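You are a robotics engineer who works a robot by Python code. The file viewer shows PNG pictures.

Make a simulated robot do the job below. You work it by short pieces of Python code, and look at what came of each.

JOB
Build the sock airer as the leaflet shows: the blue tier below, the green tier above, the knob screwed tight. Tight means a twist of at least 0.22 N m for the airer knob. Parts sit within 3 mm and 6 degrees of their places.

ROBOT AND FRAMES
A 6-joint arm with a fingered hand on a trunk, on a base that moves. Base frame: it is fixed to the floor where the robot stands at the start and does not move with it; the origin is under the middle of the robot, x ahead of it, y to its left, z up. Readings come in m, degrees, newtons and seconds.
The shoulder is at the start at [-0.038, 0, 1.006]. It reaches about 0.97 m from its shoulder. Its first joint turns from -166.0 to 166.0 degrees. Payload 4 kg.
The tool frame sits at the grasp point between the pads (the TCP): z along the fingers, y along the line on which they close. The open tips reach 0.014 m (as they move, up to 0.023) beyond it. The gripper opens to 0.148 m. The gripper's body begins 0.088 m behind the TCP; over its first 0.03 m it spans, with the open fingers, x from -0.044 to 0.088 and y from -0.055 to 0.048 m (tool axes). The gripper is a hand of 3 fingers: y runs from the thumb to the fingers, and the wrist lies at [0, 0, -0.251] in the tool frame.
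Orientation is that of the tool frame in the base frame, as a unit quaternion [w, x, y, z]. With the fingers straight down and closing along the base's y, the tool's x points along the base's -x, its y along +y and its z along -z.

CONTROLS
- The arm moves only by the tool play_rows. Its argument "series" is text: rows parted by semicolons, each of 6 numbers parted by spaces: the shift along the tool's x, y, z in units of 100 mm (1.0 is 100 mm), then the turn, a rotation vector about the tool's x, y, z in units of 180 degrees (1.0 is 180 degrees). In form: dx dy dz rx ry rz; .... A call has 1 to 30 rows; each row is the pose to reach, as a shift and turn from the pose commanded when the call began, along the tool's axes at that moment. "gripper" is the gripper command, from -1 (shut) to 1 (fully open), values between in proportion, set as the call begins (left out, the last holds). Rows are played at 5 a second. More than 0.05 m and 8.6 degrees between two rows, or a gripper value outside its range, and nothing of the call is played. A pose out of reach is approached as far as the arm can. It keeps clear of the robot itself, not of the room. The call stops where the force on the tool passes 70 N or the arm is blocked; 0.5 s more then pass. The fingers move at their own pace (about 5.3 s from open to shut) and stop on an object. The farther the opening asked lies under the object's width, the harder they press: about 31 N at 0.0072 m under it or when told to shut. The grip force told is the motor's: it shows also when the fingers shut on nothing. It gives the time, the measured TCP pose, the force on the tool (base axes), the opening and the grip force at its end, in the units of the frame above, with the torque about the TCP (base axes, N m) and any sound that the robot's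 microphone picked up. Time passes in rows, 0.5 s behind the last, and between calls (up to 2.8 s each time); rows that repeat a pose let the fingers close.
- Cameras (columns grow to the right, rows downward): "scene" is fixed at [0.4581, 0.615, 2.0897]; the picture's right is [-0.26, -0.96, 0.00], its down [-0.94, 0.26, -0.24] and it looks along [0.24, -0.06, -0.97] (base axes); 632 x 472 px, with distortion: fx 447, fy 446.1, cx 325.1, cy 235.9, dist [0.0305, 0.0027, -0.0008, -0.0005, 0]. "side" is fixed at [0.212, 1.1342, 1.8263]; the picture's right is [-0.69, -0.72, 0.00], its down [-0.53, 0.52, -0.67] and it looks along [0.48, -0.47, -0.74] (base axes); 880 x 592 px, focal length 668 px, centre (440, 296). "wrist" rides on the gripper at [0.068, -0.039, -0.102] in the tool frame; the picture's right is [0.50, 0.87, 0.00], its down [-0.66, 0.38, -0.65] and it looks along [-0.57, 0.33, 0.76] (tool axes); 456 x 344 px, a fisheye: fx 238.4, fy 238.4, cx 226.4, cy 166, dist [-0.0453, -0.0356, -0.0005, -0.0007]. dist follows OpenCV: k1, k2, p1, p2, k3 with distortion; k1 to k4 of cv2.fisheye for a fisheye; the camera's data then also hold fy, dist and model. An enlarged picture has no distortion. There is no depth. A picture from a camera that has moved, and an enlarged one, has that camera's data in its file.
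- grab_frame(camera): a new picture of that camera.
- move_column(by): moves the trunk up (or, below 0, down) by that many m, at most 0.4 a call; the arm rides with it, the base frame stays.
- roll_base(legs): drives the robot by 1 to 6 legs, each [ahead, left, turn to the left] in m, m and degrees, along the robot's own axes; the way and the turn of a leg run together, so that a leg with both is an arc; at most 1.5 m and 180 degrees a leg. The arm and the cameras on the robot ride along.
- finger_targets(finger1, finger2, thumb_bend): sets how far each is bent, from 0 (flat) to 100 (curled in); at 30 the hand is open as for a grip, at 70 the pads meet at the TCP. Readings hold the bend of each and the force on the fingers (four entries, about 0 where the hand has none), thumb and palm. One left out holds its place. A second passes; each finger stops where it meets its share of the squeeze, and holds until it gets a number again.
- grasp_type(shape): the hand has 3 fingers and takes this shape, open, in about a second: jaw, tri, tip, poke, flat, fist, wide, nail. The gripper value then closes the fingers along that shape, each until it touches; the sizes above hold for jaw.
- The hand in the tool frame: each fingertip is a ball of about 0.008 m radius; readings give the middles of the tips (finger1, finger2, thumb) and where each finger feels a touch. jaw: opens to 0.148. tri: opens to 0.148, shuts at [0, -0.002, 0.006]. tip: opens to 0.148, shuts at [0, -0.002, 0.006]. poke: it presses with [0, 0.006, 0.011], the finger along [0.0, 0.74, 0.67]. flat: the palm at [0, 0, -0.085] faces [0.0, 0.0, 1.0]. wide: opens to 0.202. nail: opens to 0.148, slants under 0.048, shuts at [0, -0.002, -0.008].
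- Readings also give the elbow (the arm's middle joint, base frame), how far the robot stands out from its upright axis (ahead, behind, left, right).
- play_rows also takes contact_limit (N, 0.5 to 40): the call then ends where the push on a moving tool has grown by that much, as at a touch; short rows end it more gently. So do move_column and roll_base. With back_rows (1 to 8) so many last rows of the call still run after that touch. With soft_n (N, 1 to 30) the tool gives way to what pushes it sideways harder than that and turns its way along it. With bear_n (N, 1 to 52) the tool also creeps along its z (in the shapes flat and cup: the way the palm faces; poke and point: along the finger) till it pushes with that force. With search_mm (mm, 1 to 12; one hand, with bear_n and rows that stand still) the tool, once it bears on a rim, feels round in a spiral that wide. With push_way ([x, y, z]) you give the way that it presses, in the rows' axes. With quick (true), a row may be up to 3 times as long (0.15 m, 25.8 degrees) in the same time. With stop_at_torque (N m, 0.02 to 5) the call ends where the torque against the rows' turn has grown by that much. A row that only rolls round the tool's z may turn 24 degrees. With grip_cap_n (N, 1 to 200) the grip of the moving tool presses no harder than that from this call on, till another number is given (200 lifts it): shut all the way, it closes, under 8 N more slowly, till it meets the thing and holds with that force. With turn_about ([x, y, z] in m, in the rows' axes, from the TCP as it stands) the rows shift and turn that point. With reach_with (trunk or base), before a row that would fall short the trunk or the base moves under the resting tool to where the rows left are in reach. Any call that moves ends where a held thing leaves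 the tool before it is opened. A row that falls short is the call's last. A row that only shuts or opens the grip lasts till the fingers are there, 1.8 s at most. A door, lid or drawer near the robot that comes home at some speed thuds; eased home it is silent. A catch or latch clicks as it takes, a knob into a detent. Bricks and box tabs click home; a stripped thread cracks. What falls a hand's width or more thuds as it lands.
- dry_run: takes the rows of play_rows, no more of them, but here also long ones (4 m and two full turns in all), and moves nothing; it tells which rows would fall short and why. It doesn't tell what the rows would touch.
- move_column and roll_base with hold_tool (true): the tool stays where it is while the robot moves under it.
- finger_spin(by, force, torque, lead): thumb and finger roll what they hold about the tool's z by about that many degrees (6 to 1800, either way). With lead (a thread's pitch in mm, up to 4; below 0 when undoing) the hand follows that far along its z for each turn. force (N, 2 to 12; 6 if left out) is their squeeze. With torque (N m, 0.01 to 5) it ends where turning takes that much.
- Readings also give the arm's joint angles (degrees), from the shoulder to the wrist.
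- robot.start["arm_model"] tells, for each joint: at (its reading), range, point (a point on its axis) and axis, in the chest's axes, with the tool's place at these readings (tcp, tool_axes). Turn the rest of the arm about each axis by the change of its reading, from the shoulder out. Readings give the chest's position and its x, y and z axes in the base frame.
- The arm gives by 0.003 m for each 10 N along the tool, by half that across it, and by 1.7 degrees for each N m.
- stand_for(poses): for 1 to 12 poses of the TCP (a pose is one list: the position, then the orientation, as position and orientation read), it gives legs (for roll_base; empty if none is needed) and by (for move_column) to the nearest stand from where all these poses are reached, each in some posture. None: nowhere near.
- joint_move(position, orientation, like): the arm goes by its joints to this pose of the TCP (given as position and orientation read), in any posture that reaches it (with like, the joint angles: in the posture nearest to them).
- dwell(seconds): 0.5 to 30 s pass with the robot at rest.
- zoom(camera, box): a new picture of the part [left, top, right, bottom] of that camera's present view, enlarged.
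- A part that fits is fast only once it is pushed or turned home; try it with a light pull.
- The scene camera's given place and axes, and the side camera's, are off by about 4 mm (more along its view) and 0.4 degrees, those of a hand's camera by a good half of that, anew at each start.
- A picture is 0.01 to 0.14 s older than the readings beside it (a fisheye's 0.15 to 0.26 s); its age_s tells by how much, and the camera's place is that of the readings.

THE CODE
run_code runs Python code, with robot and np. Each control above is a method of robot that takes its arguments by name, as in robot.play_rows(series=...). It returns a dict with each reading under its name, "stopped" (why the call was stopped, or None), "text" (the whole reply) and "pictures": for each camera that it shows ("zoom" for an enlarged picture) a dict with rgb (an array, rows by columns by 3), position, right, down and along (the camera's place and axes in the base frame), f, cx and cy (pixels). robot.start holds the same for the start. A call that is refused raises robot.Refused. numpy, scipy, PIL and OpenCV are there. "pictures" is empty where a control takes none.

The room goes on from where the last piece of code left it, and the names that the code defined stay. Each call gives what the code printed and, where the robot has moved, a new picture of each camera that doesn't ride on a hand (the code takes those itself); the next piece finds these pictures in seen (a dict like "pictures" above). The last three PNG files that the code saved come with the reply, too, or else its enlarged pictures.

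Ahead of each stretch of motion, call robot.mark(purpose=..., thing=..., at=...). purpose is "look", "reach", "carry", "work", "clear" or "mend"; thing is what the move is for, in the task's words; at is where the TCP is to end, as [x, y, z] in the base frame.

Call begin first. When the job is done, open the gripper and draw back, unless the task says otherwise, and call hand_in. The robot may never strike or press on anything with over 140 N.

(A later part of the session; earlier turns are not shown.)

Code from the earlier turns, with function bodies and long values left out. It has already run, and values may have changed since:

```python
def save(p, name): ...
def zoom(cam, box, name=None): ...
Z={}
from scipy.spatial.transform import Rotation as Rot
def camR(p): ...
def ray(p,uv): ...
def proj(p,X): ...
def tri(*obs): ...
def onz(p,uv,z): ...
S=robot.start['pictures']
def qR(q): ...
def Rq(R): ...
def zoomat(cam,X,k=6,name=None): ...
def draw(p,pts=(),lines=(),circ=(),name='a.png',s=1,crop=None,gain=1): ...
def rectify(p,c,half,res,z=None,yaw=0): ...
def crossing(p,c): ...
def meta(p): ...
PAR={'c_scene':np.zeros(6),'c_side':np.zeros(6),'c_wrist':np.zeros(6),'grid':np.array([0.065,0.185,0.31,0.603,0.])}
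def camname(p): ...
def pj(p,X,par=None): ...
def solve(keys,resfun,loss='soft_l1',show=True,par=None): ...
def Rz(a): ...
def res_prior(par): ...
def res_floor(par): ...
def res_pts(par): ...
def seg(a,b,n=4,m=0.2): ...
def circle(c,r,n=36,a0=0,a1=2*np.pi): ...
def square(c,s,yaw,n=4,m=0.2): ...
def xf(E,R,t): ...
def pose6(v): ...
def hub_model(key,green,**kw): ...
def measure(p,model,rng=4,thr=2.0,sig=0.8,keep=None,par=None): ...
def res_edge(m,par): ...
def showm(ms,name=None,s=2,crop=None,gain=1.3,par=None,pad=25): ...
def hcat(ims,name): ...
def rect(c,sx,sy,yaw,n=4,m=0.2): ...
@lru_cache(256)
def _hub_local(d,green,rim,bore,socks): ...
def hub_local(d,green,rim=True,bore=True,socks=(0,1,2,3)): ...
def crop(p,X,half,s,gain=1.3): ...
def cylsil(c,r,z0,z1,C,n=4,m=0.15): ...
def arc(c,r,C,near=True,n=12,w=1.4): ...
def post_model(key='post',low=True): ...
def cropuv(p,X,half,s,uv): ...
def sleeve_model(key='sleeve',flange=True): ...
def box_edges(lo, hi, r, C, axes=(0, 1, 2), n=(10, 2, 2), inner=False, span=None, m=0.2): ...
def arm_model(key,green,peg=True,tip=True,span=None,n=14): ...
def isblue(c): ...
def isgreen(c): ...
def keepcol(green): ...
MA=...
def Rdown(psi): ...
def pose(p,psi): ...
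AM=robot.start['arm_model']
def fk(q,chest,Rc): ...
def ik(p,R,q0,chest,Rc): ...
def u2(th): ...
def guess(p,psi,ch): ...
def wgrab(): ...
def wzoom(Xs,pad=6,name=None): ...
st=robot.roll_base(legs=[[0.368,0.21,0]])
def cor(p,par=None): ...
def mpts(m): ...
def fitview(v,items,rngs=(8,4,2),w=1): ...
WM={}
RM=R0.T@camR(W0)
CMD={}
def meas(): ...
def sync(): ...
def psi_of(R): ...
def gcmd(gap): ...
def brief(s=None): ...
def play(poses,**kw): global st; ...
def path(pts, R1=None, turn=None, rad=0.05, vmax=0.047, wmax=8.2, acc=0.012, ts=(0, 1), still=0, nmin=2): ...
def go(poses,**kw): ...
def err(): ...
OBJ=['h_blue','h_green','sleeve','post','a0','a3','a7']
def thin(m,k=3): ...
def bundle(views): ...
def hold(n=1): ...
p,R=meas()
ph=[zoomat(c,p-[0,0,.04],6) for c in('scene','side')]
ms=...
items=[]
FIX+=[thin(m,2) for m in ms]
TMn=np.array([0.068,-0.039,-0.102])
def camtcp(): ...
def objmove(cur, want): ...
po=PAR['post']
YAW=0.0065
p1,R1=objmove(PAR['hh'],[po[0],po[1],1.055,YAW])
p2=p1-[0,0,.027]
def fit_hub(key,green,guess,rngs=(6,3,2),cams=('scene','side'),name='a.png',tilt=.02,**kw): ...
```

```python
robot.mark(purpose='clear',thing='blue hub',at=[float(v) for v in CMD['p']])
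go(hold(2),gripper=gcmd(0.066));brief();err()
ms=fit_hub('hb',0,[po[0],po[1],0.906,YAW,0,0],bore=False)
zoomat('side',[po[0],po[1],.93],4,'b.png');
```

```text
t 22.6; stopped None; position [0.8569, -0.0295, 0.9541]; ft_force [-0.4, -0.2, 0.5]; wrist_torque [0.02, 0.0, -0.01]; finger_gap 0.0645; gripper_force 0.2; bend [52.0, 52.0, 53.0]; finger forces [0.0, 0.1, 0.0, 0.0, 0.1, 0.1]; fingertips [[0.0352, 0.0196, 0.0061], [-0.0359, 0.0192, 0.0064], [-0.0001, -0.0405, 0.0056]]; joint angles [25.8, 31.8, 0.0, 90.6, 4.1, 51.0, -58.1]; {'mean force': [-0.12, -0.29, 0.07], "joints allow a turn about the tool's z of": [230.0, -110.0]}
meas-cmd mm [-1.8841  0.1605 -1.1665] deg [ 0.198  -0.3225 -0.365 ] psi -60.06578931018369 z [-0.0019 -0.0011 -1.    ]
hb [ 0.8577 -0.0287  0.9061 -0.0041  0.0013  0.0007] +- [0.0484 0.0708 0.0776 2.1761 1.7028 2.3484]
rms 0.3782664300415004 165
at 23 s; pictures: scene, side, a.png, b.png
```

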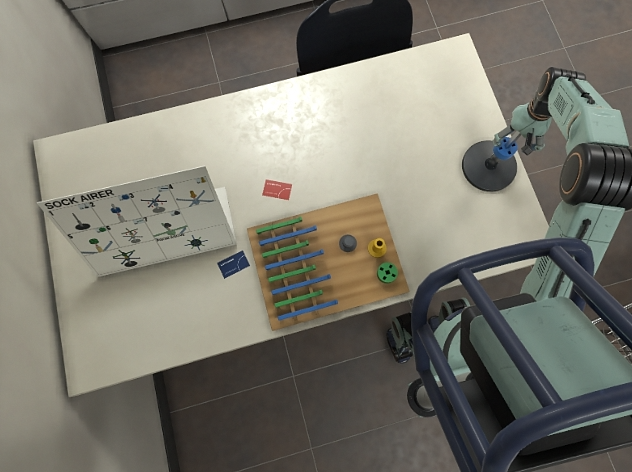

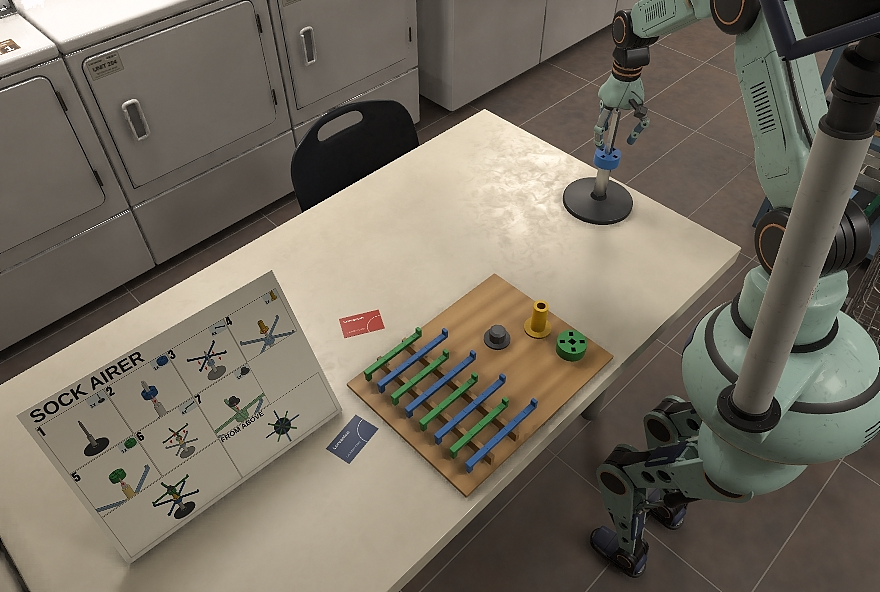

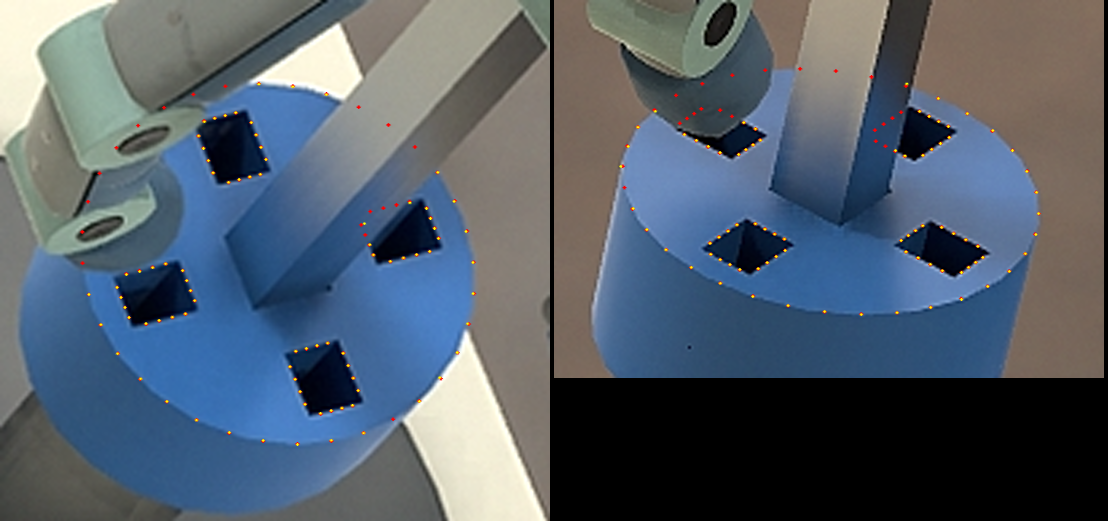

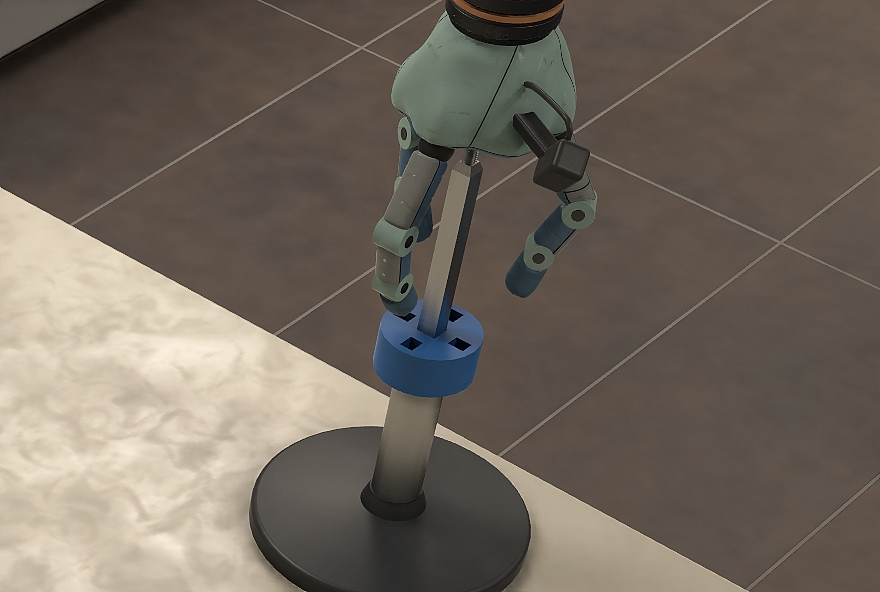

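```python
PAR['v6']=np.zeros(6);q=wzoom(mpts(hub_model('hb',0)),6);q['_v']='v6'
WM['v6']=fitview('v6',[(q,hub_model('hb',0,bore=False),keepcol(0))],(10,5,2));FIX+=[thin(m,2) for m in ms];OBJ.append('hb')
for i in range(8): solve([f'a{i}'],lambda par:[res_edge(m,par) for m in MA[i]],show=False)
print('rails',[onz(cor(Z['side_arms2']),u,.793) for u in [(506,474),(635,352)]])
a=PAR['a0'];g=pose6(a)[0]@[0.071,0.004,0.011]+a[:3];print(g)
robot.mark(purpose='reach',thing='blue arm',at=[float(v) for v in g])
p0=CMD['p']
rows=path([[p0[0],p0[1],1.12],[0.80,0.25,1.06],[g[0],g[1],0.91],[g[0],g[1],0.845]],Rdown(-30+.4),rad=0.06,ts=(.2,1),still=1);print(len(rows))
go(rows,gripper=gcmd(0.030));brief();err();print(camtcp())
draw(S['wrist'],s=2,name='a.png');zf=zoomat('side',camtcp(),6,'b.png');
```

```text
v6 [ 0.0003  0.0011  0.0009  0.0004 -0.0004 -0.0006] +- [0.1523 0.1676 0.1377 0.9798 1.0099 0.791 ]
rms 0.8066275876639897 94
rails [array([0.5516, 0.6817, 0.793 ]), array([0.5524, 0.6161, 0.793 ])]
[0.5727 0.6506 0.8041]
26
t 28.0; stopped None; position [0.5732, 0.6513, 0.8454]; ft_force [-0.8, -0.2, 0.3]; wrist_torque [0.0, 0.01, 0.0]; finger_gap 0.0295; gripper_force 0.0; bend [62.0, 62.0, 62.0]; finger forces [0.0, 0.0, 0.0, 0.1, 0.1, 0.0]; fingertips [[0.0192, 0.0108, 0.006], [-0.0197, 0.011, 0.006], [0.0001, -0.0232, 0.0057]]; joint angles [-63.7, 39.9, 0.0, 105.3, -12.6, 32.2, 13.7]; {"joints allow a turn about the tool's z of": [150.0, -180.0]}
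meas-cmd mm [0.5483 0.6754 0.4   ] deg [-0.182   0.2167  0.0361] psi -29.563936190014832 z [-0.0038 -0.0032 -1.    ]
[0.5712 0.652  0.8452]
at 28 s; pictures: scene, side, a.png, b.png
```

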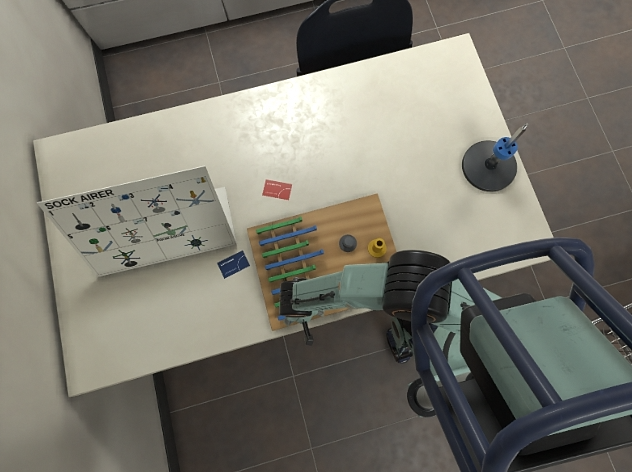

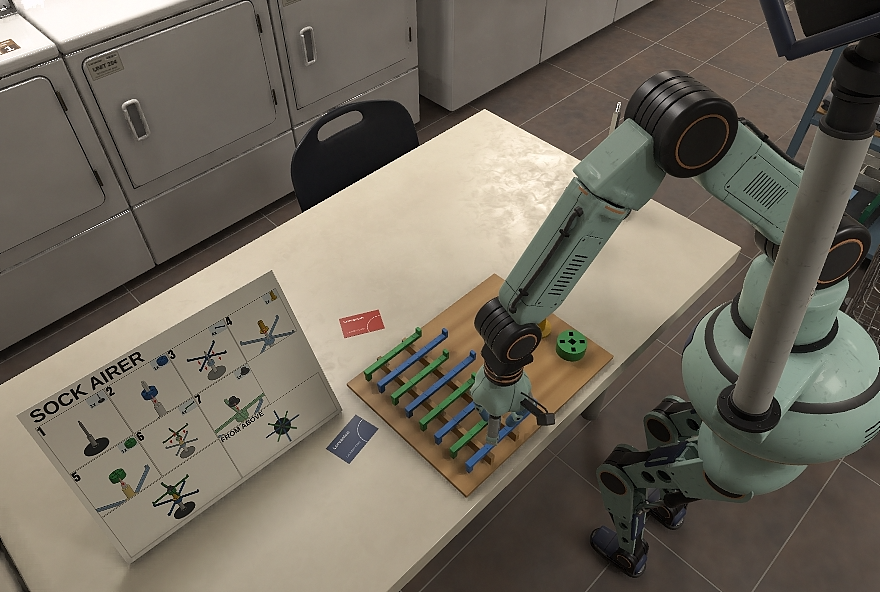

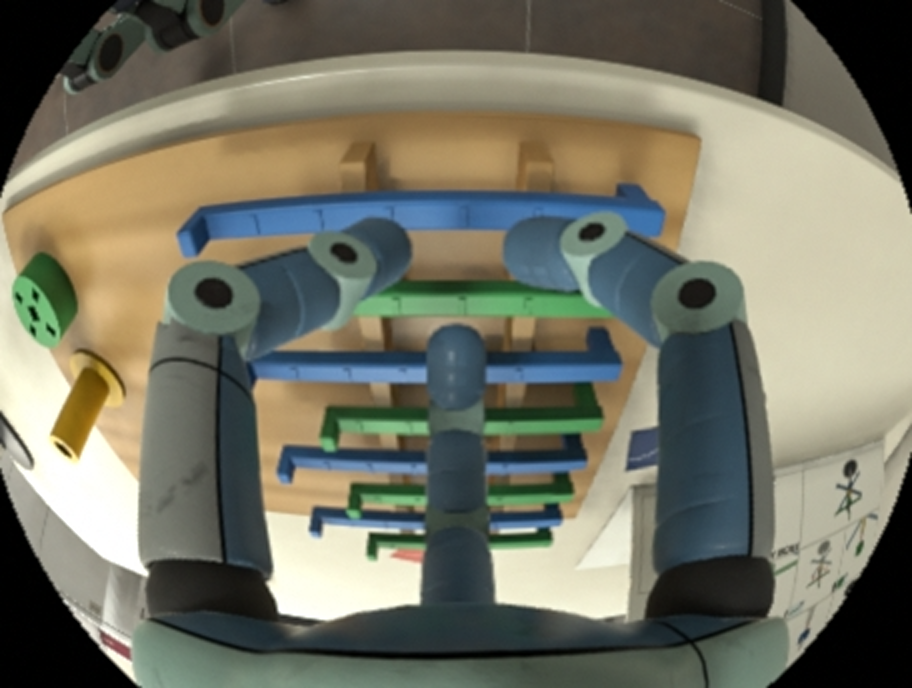

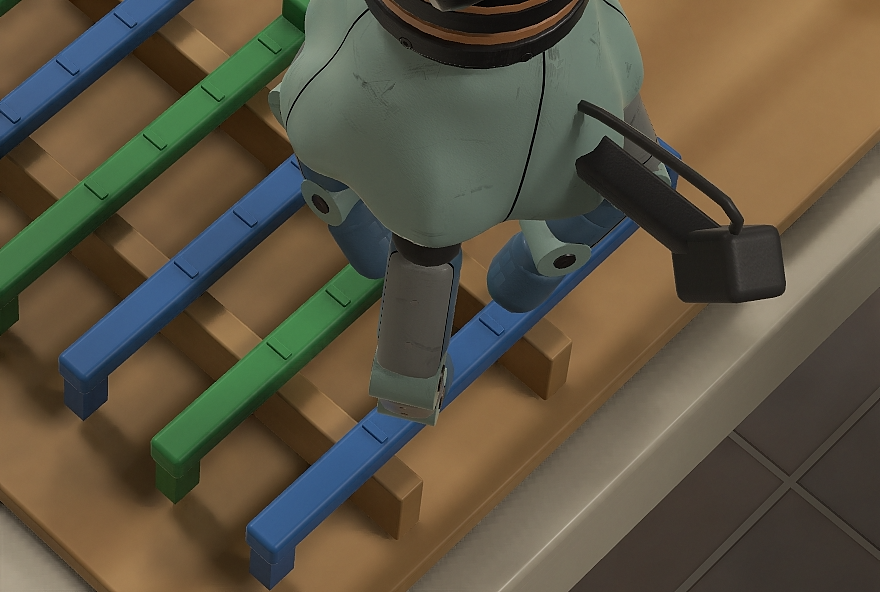

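```python
def toolpose(v=None):
    w=S['wrist'];R=camR(w)@RM.T;pos=w['position']
    if v: R=Rot.from_rotvec(PAR[v][3:]).as_matrix()@R;pos=pos+PAR[v][:3]
    return pos-R@TMn,R
def fingerpt(uv,ang,off):
    p,R=toolpose();o,d=ray(cor(S['wrist']),uv);o=R.T@(o-p);d=R.T@d
    e=u2(ang);n=u2(ang+90);s=np.sign(o@n);t=(s*off-o@n)/(d@n);X=o+t*d;return np.array([X@e,X[2]])
print(fingerpt((296,116),30,.009),fingerpt((348,147),30,.0095),fingerpt((171.5,126),270,.009),fingerpt((106.5,146),270,.0095))
for uv in [(252,127),(255,113),(265,108),(258,139)]: print(fingerpt(uv,30,0))
PAR['v7']=np.zeros(6);items=[]
for key,gr,xr in (('a0',0,(-1,.02)),('a0',0,(.12,1)),('a0',0,(.05,.1)),('a2',0,(-1,.05)),('a6',0,(.1,1))):
    R_,t_=pose6(PAR[key]);m=arm_model(key,gr);X=mpts(m);xl=(X-t_)@R_[:,0];q=wzoom(X[(xl>xr[0])&(xl<xr[1])],5);q['_v']='v7'
    items.append((q,m,lambda i,a,b,e:(isblue(a) and b[0]>b[2]) or (isblue(b) and a[0]>a[2])))
WM['v7']=fitview('v7',items,(14,8,4,2),w=3)
print(toolpose('v7'))
hcat([showm([m],None,1) for m in WM['v7'][:3]],'a.png')
draw(items[3][0],s=2,name='b.png',gain=1.6);
```

```text
[ 0.0397 -0.0099] [ 0.0519 -0.0409] [ 0.033  -0.0133] [ 0.0526 -0.0407]
[0.0156 0.0119]
[0.0189 0.0251]
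[0.0256 0.0254]
[ 0.0176 -0.0011]
v7 [ 0.0012  0.001   0.002  -0.0038  0.003  -0.0026] +- [0.0508 0.1407 0.055  0.5845 0.3279 0.2944]
rms 1.3523533379127064 87
(array([0.5721, 0.6525, 0.8469]), array([[-0.8685,  0.4956, -0.0068],
       [ 0.4957,  0.8685, -0.007 ],
       [ 0.0024, -0.0095, -1.    ]]))
at 28 s; pictures: a.png, b.png
```

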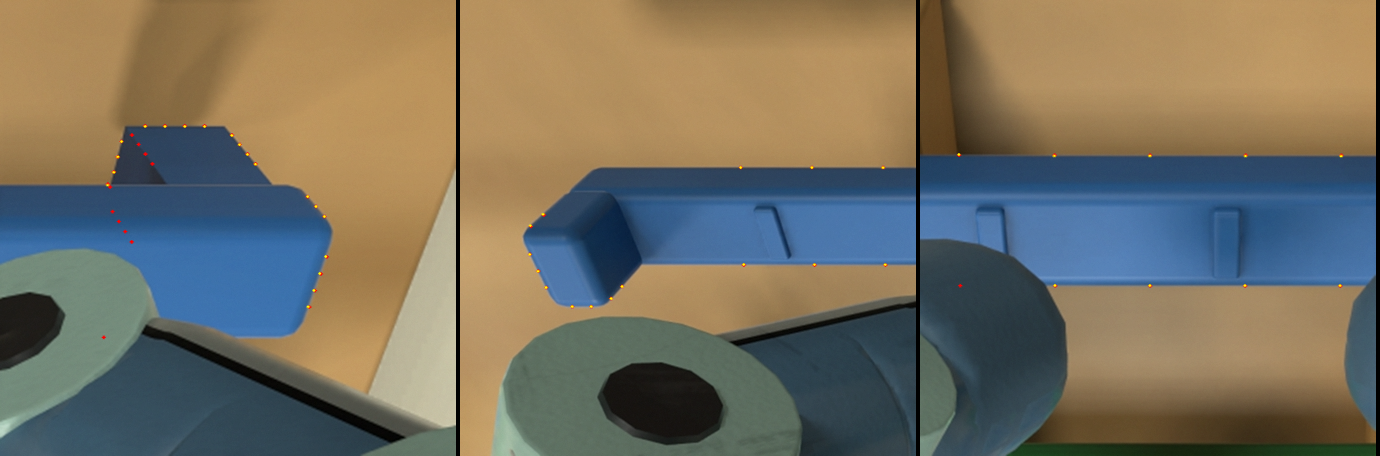

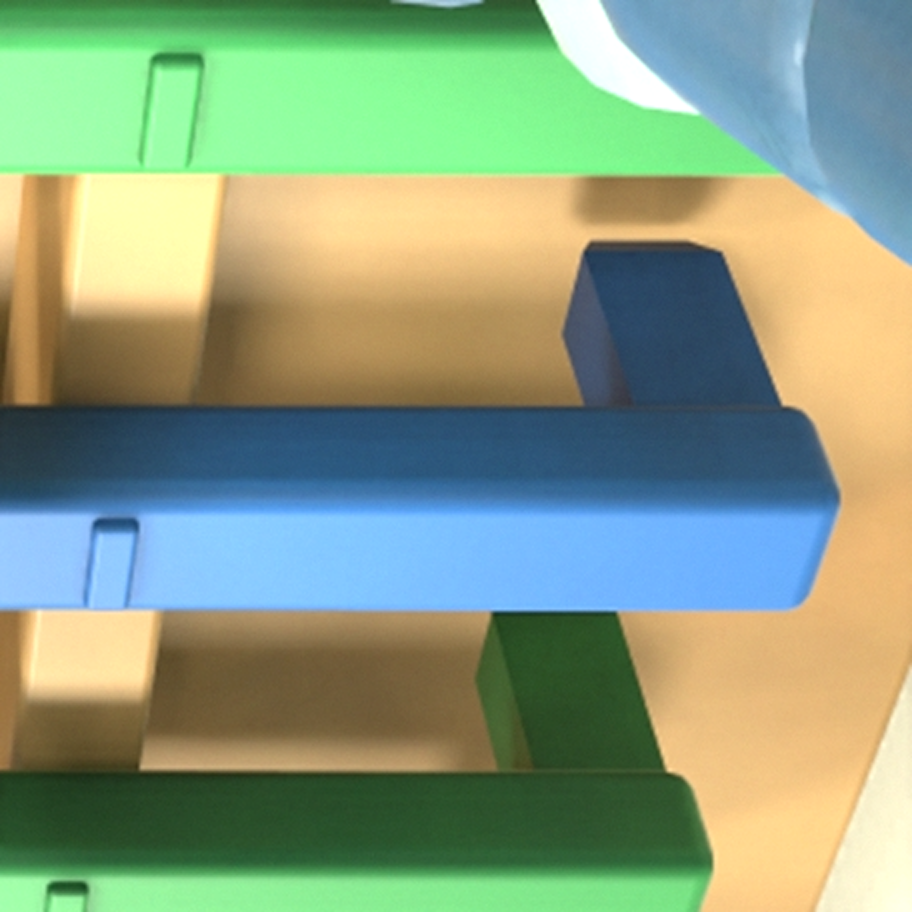

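```python
def resync(v=None,w=0.6):
    pa,Ra=toolpose();pa=(pa+np.array(st['position']))/2
    if v:
        pb,Rb=toolpose(v);pa=pa+(pb-pa)*w;Ra=Rot.from_rotvec(PAR[v][3:]*.4).as_matrix()@Ra
    CMD['p'],CMD['R']=pa,Ra
resync('v7')
a=PAR['a0'];g=pose6(a)[0]@[0.072,-0.006,0.011]+a[:3];print(g)
robot.mark(purpose='reach',thing='blue arm',at=[float(v) for v in g])
go(path([g+[0,0,.02],g],Rdown(np.degrees(a[3])+60),rad=.008,vmax=.012,acc=.006),gripper=gcmd(0.0265),contact_limit=5);brief();err();print(camtcp())
draw(S['wrist'],s=2,name='a.png');wzoom([g+[.04,.03,0],g+[-.02,-.03,-.01],g+[-.02,.03,-.01]],4,'b.png');zoomat('side',g,6,'c.png');
```

```text
[0.5627 0.6496 0.8041]
t 30.2; stopped None; position [0.5631, 0.6473, 0.8019]; ft_force [-0.7, -0.4, 1.4]; wrist_torque [0.04, -0.04, -0.02]; finger_gap 0.026; gripper_force 0.0; bend [63.0, 63.0, 63.0]; finger forces [0.0, 1.0, 0.0, 0.0, 0.0, 0.1]; fingertips [[0.0191, 0.0112, 0.0064], [-0.0176, 0.0096, 0.0055], [-0.0006, -0.021, 0.0063]]; joint angles [-64.3, 44.7, 0.0, 106.4, -16.4, 26.3, 18.5]; {'touch': [None, [-0.0352, 0.0196, -0.0001], None], "joints allow a turn about the tool's z of": [150.0, -190.0]}
meas-cmd mm [ 0.4415 -2.2586 -2.2429] deg [ 0.059  -0.4548 -0.0148] psi -29.636332549661713 z [ 0.0079  0.001  -1.    ]
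[0.561  0.6487 0.8025]
at 30 s; pictures: scene, side, a.png, b.png, c.png
```

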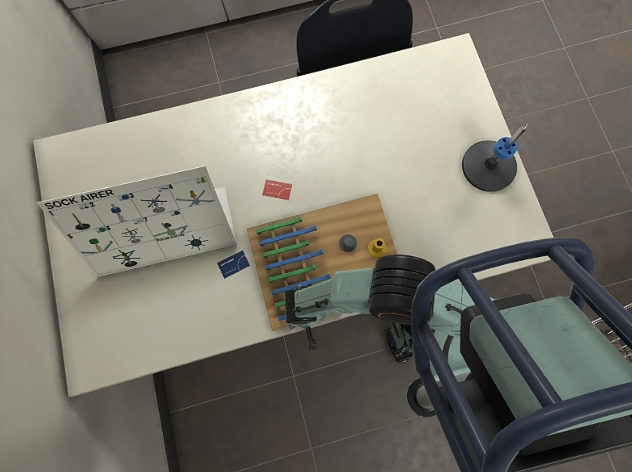

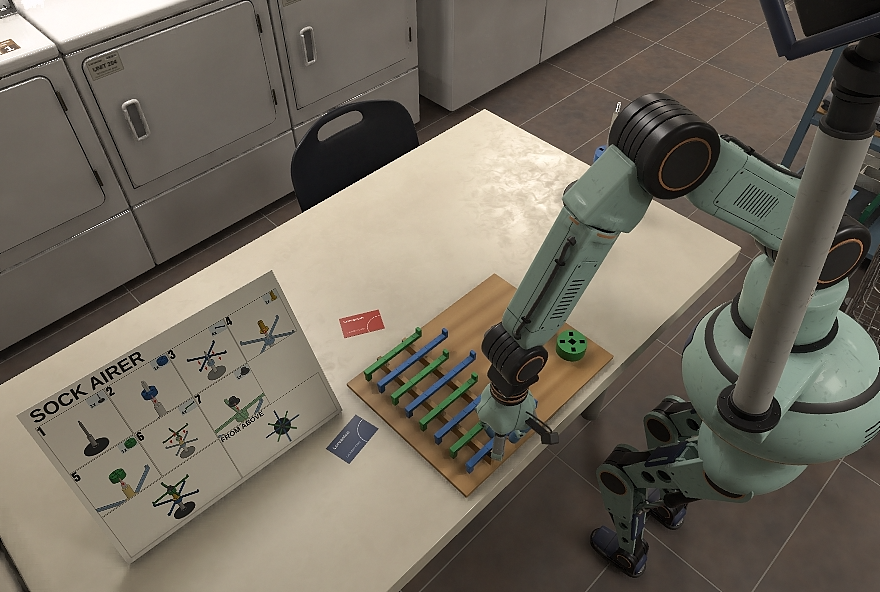

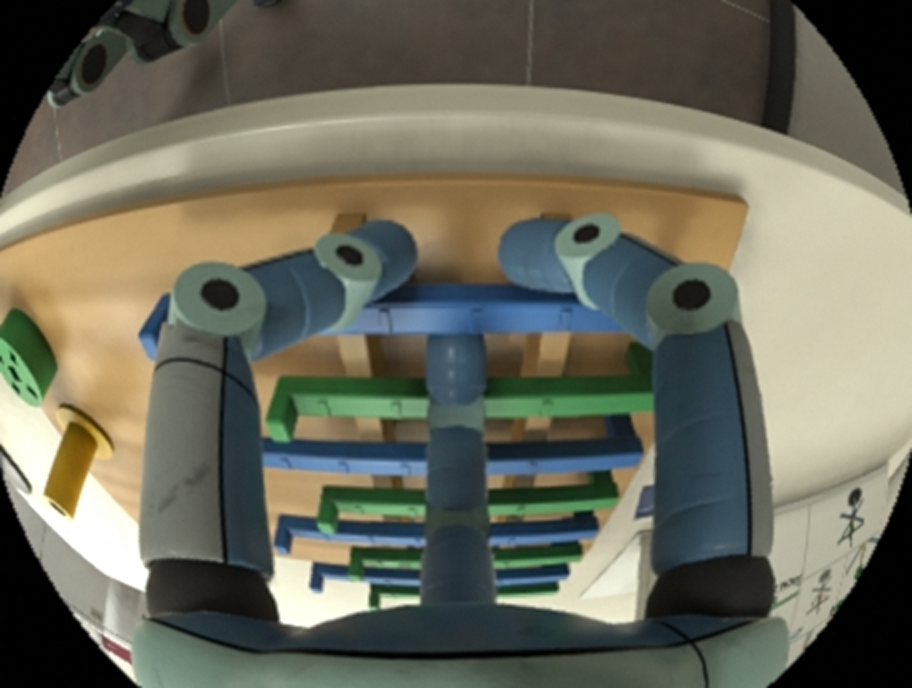

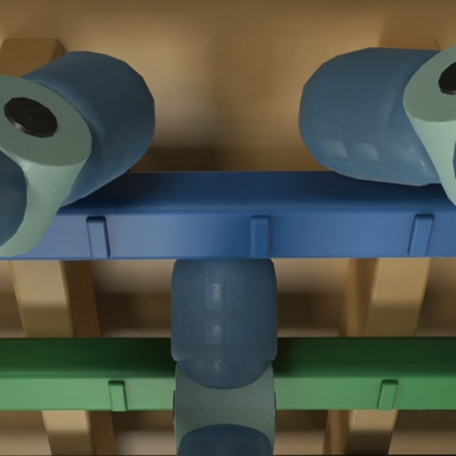

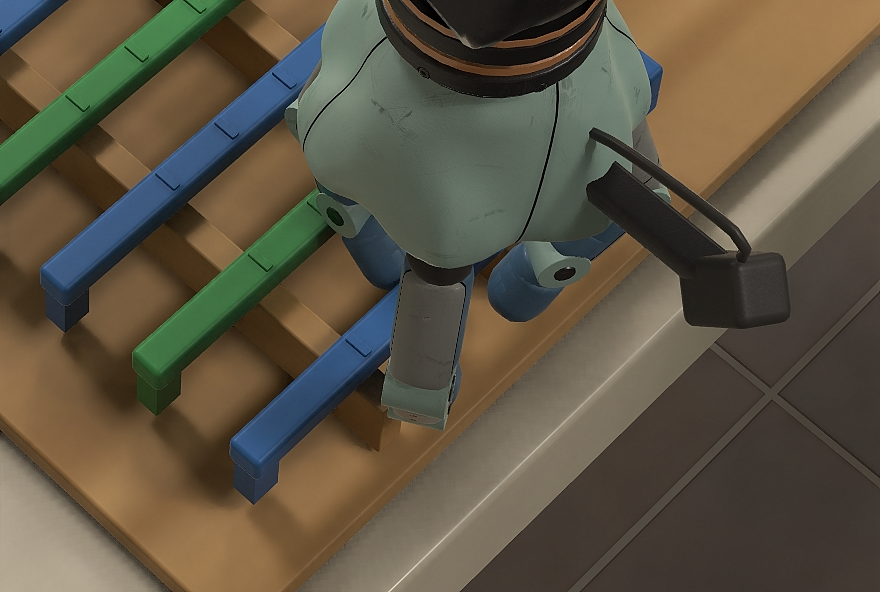

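```python
go([(CMD['p']+[0.0005,0,0.0007],CMD['R'])],gripper=-1,grip_cap_n=12);brief()
if st['gripper_force']<10: go(hold(1),gripper=-1);brief()
err();print(camtcp())
draw(S['wrist'],s=2,name='a.png');wzoom([g+[.04,.03,0],g+[-.02,-.03,-.01],g+[-.02,.03,-.01]],4,'b.png');q=zoomat('side',g,6)
showm([measure(q,arm_model(k,gr),3,keep=keepcol(gr)) for k,gr in(('a0',0),('a1',1))],'c.png',1.3);
```

```text
t 31.9; stopped None; position [0.5627, 0.6494, 0.8025]; ft_force [-0.1, -0.2, -0.6]; wrist_torque [0.01, -0.02, -0.01]; finger_gap 0.0138; gripper_force 12.6; bend [72.0, 65.0, 67.0]; finger forces [9.3, 11.4, 0.0, 0.1, 7.5, 0.0]; fingertips [[0.008, -0.0003, 0.0028], [-0.0147, 0.0081, 0.0064], [-0.0004, -0.0103, 0.003]]; joint angles [-64.3, 44.7, 0.0, 106.2, -16.2, 26.4, 18.3]; {'touch': [[0.002, 0.0009, 0.0047], [-0.0113, 0.0059, 0.0049], [-0.0024, -0.0061, 0.0033]], "joints allow a turn about the tool's z of": [150.0, -190.0]}
meas-cmd mm [-0.4585 -0.1586 -2.3429] deg [ 0.0677 -0.4122 -0.0416] psi -29.66310496509286 z [ 0.0072  0.0012 -1.    ]
[0.5608 0.6501 0.8033]
at 32 s; pictures: scene, side, a.png, b.png, c.png
```

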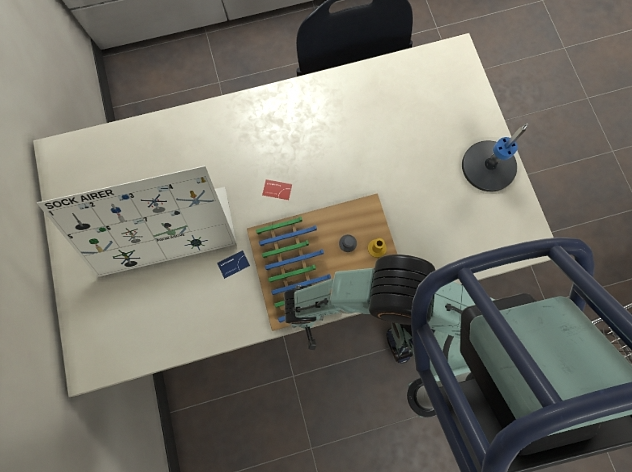

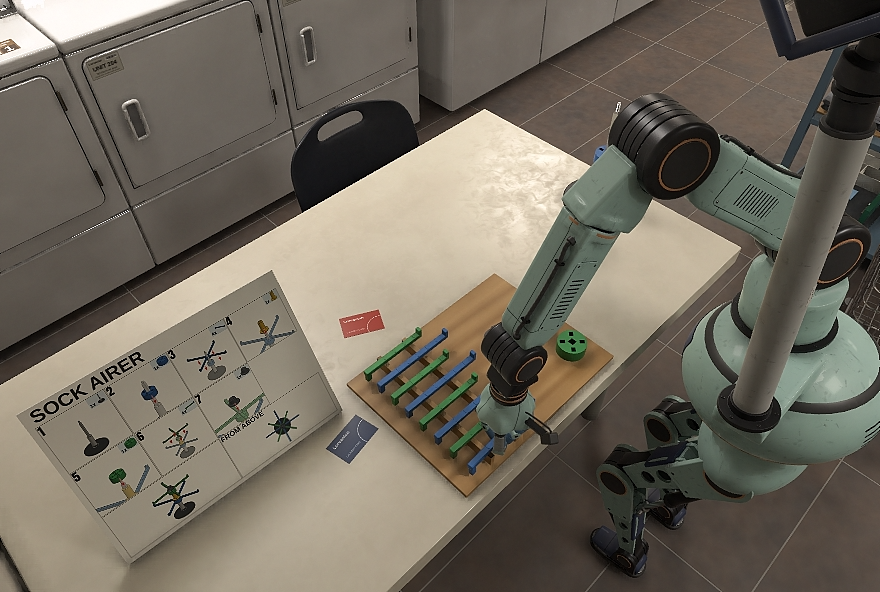

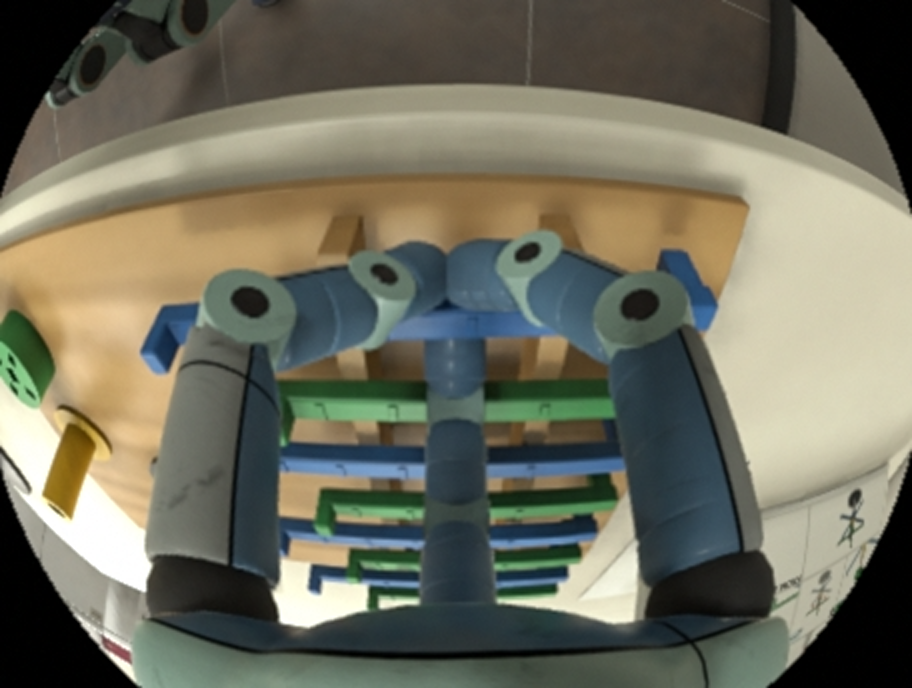

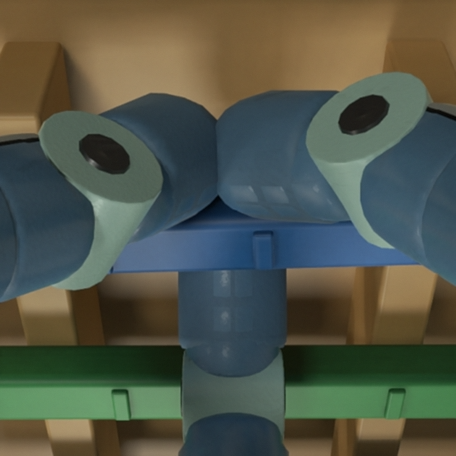

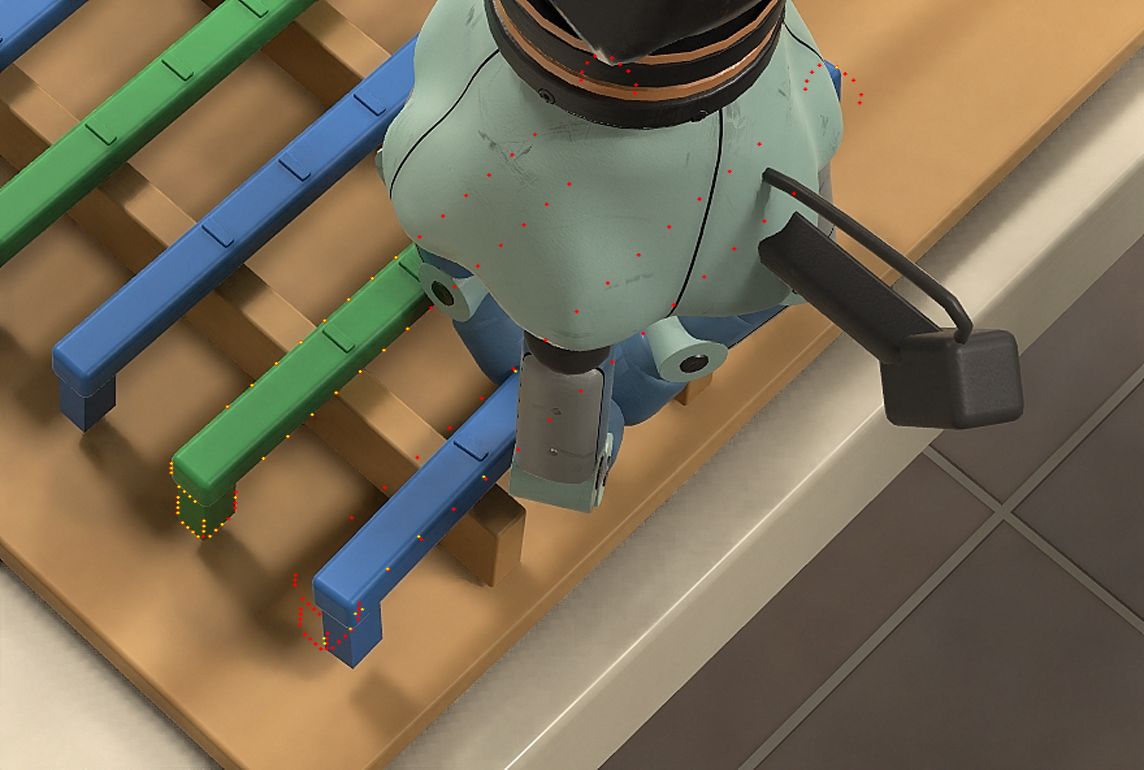

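```python
def armcol(green):
    if green: return lambda c: c[1]>c[0]*1.4 and c[1]>c[2]*1.3
    return lambda c: c[2]>c[0]*1.45 and c[2]>c[1]*1.25
def keeparm(green):
    f=armcol(green);g_=isgreen if green else isblue
    return lambda i,a,b,e:(f(a) and not g_(b)) or (f(b) and not g_(a))
VN=[8]
def newview():
    v=f'v{VN[0]}';VN[0]+=1;PAR[v]=np.zeros(6);return v
def wz(X,v,pad=5):
    q=wzoom(X,pad);q['_v']=v;return q
def armpts(key,green,x0,x1):
    R_,t_=pose6(PAR[key]);return np.array([[x,y,z] for x in(x0,x1) for y in(-.006,.006) for z in((-.02,.01) if x0<0 else (0,.022))])@R_.T+t_
def rp(v):
    R_,_=pose6(v);return 'yaw %.2f pitch(tip up) %.2f roll %.2f'%(np.degrees(np.arctan2(R_[1,0],R_[0,0])),np.degrees(np.arcsin(R_[2,0])),np.degrees(np.arcsin(R_[2,1])))
v=newview()
items=[(wz(mpts(sleeve_model()),v),sleeve_model(),None),(wz(armpts('a1',1,.02,.13),v),arm_model('a1',1,False,False),keeparm(1)),(wz(armpts('a6',0,-.006,.17),v),arm_model('a6',0),keeparm(0))]
WM[v]=fitview(v,items,(10,5,2),w=2);print(toolpose(v)[0])
PAR['ah']=np.r_[PAR['a0']+[-.007,0,0,.075],0,0]
pics=[zoomat('side',g,6),zoomat('scene',g,6),wz(armpts('ah',0,-.007,.01),v),wz(armpts('ah',0,.15,.17),v),wz(armpts('ah',0,.05,.1),v)]
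for rng in (16,10,6,3):
    ms=[measure(q,arm_model('ah',0),rng if q.get('_v') else min(rng,6),keep=keeparm(0)) for q in pics]
    for m in ms[2:]: m['sd']=1.5
    solve(['ah'],lambda par:[res_edge(m,par) for m in ms],show=rng==3)
print(rp(PAR['ah']))
hcat([showm([m],None,650,True) for m in ms[:2]],'a.png');hcat([showm([m],None,1) for m in ms[2:]],'b.png')
```

```text
v8 [ 0.0004 -0.0006 -0.0004  0.0014  0.0006  0.0018] +- [0.1123 0.3357 0.2062 0.4682 0.6374 0.8458]
rms 0.6579101726314412 139
[0.5611 0.6498 0.8028]
ah [ 0.5629  0.7213  0.7953 -1.5145  0.0086  0.1281] +- [0.0496 0.0499 0.1161 1.0644 1.0194 4.3102]
rms 1.4078205501607994 68
yaw -86.83 pitch(tip up) -0.90 roll -7.30
at 32 s; pictures: a.png, b.png
```

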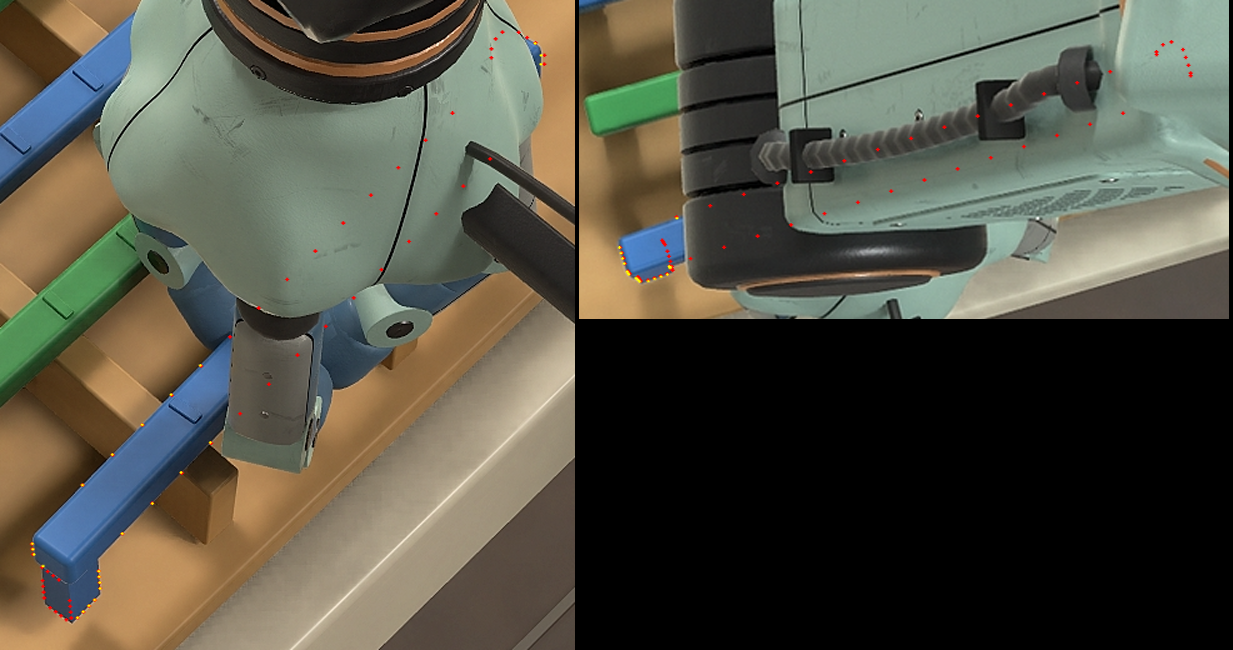

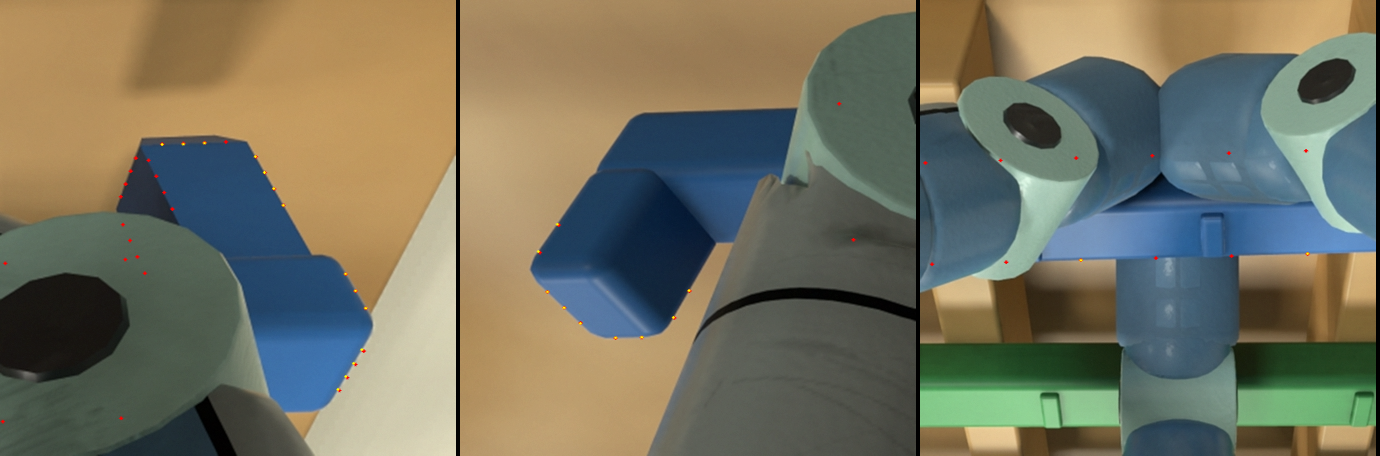

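```python
resync(v)
def inhand(key):
    R_,t_=pose6(PAR[key]);return CMD['R'].T@R_,CMD['R'].T@(t_-CMD['p'])
def topar(R_,t_):
    z=R_[:,2];ax=np.cross([0,0,1.],z);s=np.linalg.norm(ax);rv=ax/s*np.arcsin(s) if s>1e-9 else np.zeros(3)
    Y=Rot.from_rotvec(rv).as_matrix().T@R_;return np.r_[t_,np.arctan2(Y[1,0],Y[0,0]),rv[:2]]
def held(): return topar(CMD['R']@IH[0],CMD['p']+CMD['R']@IH[1])
def socket(hk,th,up=0,out=0):
    h=PAR[hk];k=round((np.radians(th)-h[3])/(np.pi/2));a=h[3]+k*np.pi/2
    return np.r_[h[:3]+(0.0195+out)*np.array([np.cos(a),np.sin(a),0])+[0,0,up],a]
def check(poses):
    ch=np.array(st['chest position']);Rc=np.array(st['chest axes']).T;q=np.array(st['joint angles']);Q=[];E=0
    for p,R in poses[::2]+poses[-1:]: q,e=ik(p,R,q,ch,Rc);Q.append(q);E=max(E,e)
    Q=np.array(Q);print('rows',len(poses),'min',Q.min(0).round(0),'max',Q.max(0).round(0),'err',round(E,4))
    rg=np.array(AM['range']);return E<1e-3 and (Q>=rg[:,0]-.01).all() and (Q<=rg[:,1]+.01).all()
IH=inhand('ah')
p1,R1=objmove(held(),socket('hb',180,.034,.004));pf,_=objmove(held(),socket('hb',180))
robot.mark(purpose='carry',thing='blue arm',at=[float(x) for x in pf])
p0=CMD['p']
rows=path([p0+[0,0,.13],p1+[-.03,.08,.05],p1+[-.01,0,.03],p1],R1,rad=.06,ts=(.2,.85),still=1)
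assert check(rows)
go(rows);brief();err();print(camtcp())
draw(S['wrist'],s=2,name='a.png');zoomat('side',p1+[.03,0,0],6,'b.png');zoomat('scene',p1+[.03,0,0],6,'c.png');
```

```text
rows 23 min [-65.   3.   0. 106. -16.  27.  12.] max [ 26.  44.   0. 135.  -6.  40.  27.] err 0.0
t 36.9; stopped None; position [0.7635, -0.0239, 0.9468]; ft_force [-0.4, 0.8, -0.6]; wrist_torque [0.04, -0.01, -0.03]; finger_gap 0.0125; gripper_force 12.3; bend [72.0, 65.0, 67.0]; finger forces [10.4, 12.4, 0.0, 0.0, 8.6, 0.1]; fingertips [[0.0068, 0.0007, 0.0034], [-0.0163, 0.0081, 0.0064], [-0.0003, -0.0102, 0.0046]]; joint angles [26.4, 21.2, 0.0, 112.5, -6.2, 37.2, 11.9]; {'touch': [[0.0017, 0.001, 0.0041], [-0.0114, 0.0046, 0.0051], [-0.0016, -0.0058, 0.004]], "joints allow a turn about the tool's z of": [160.0, -180.0]}
meas-cmd mm [ 0.4795 -2.1348 -1.199 ] deg [ 0.2273  0.0579 -0.212 ] psi -123.27864510505299 z [-0.0164 -0.13   -0.9914]
[ 0.7639 -0.0237  0.9461]
at 37 s; pictures: scene, side, a.png, b.png, c.png
```

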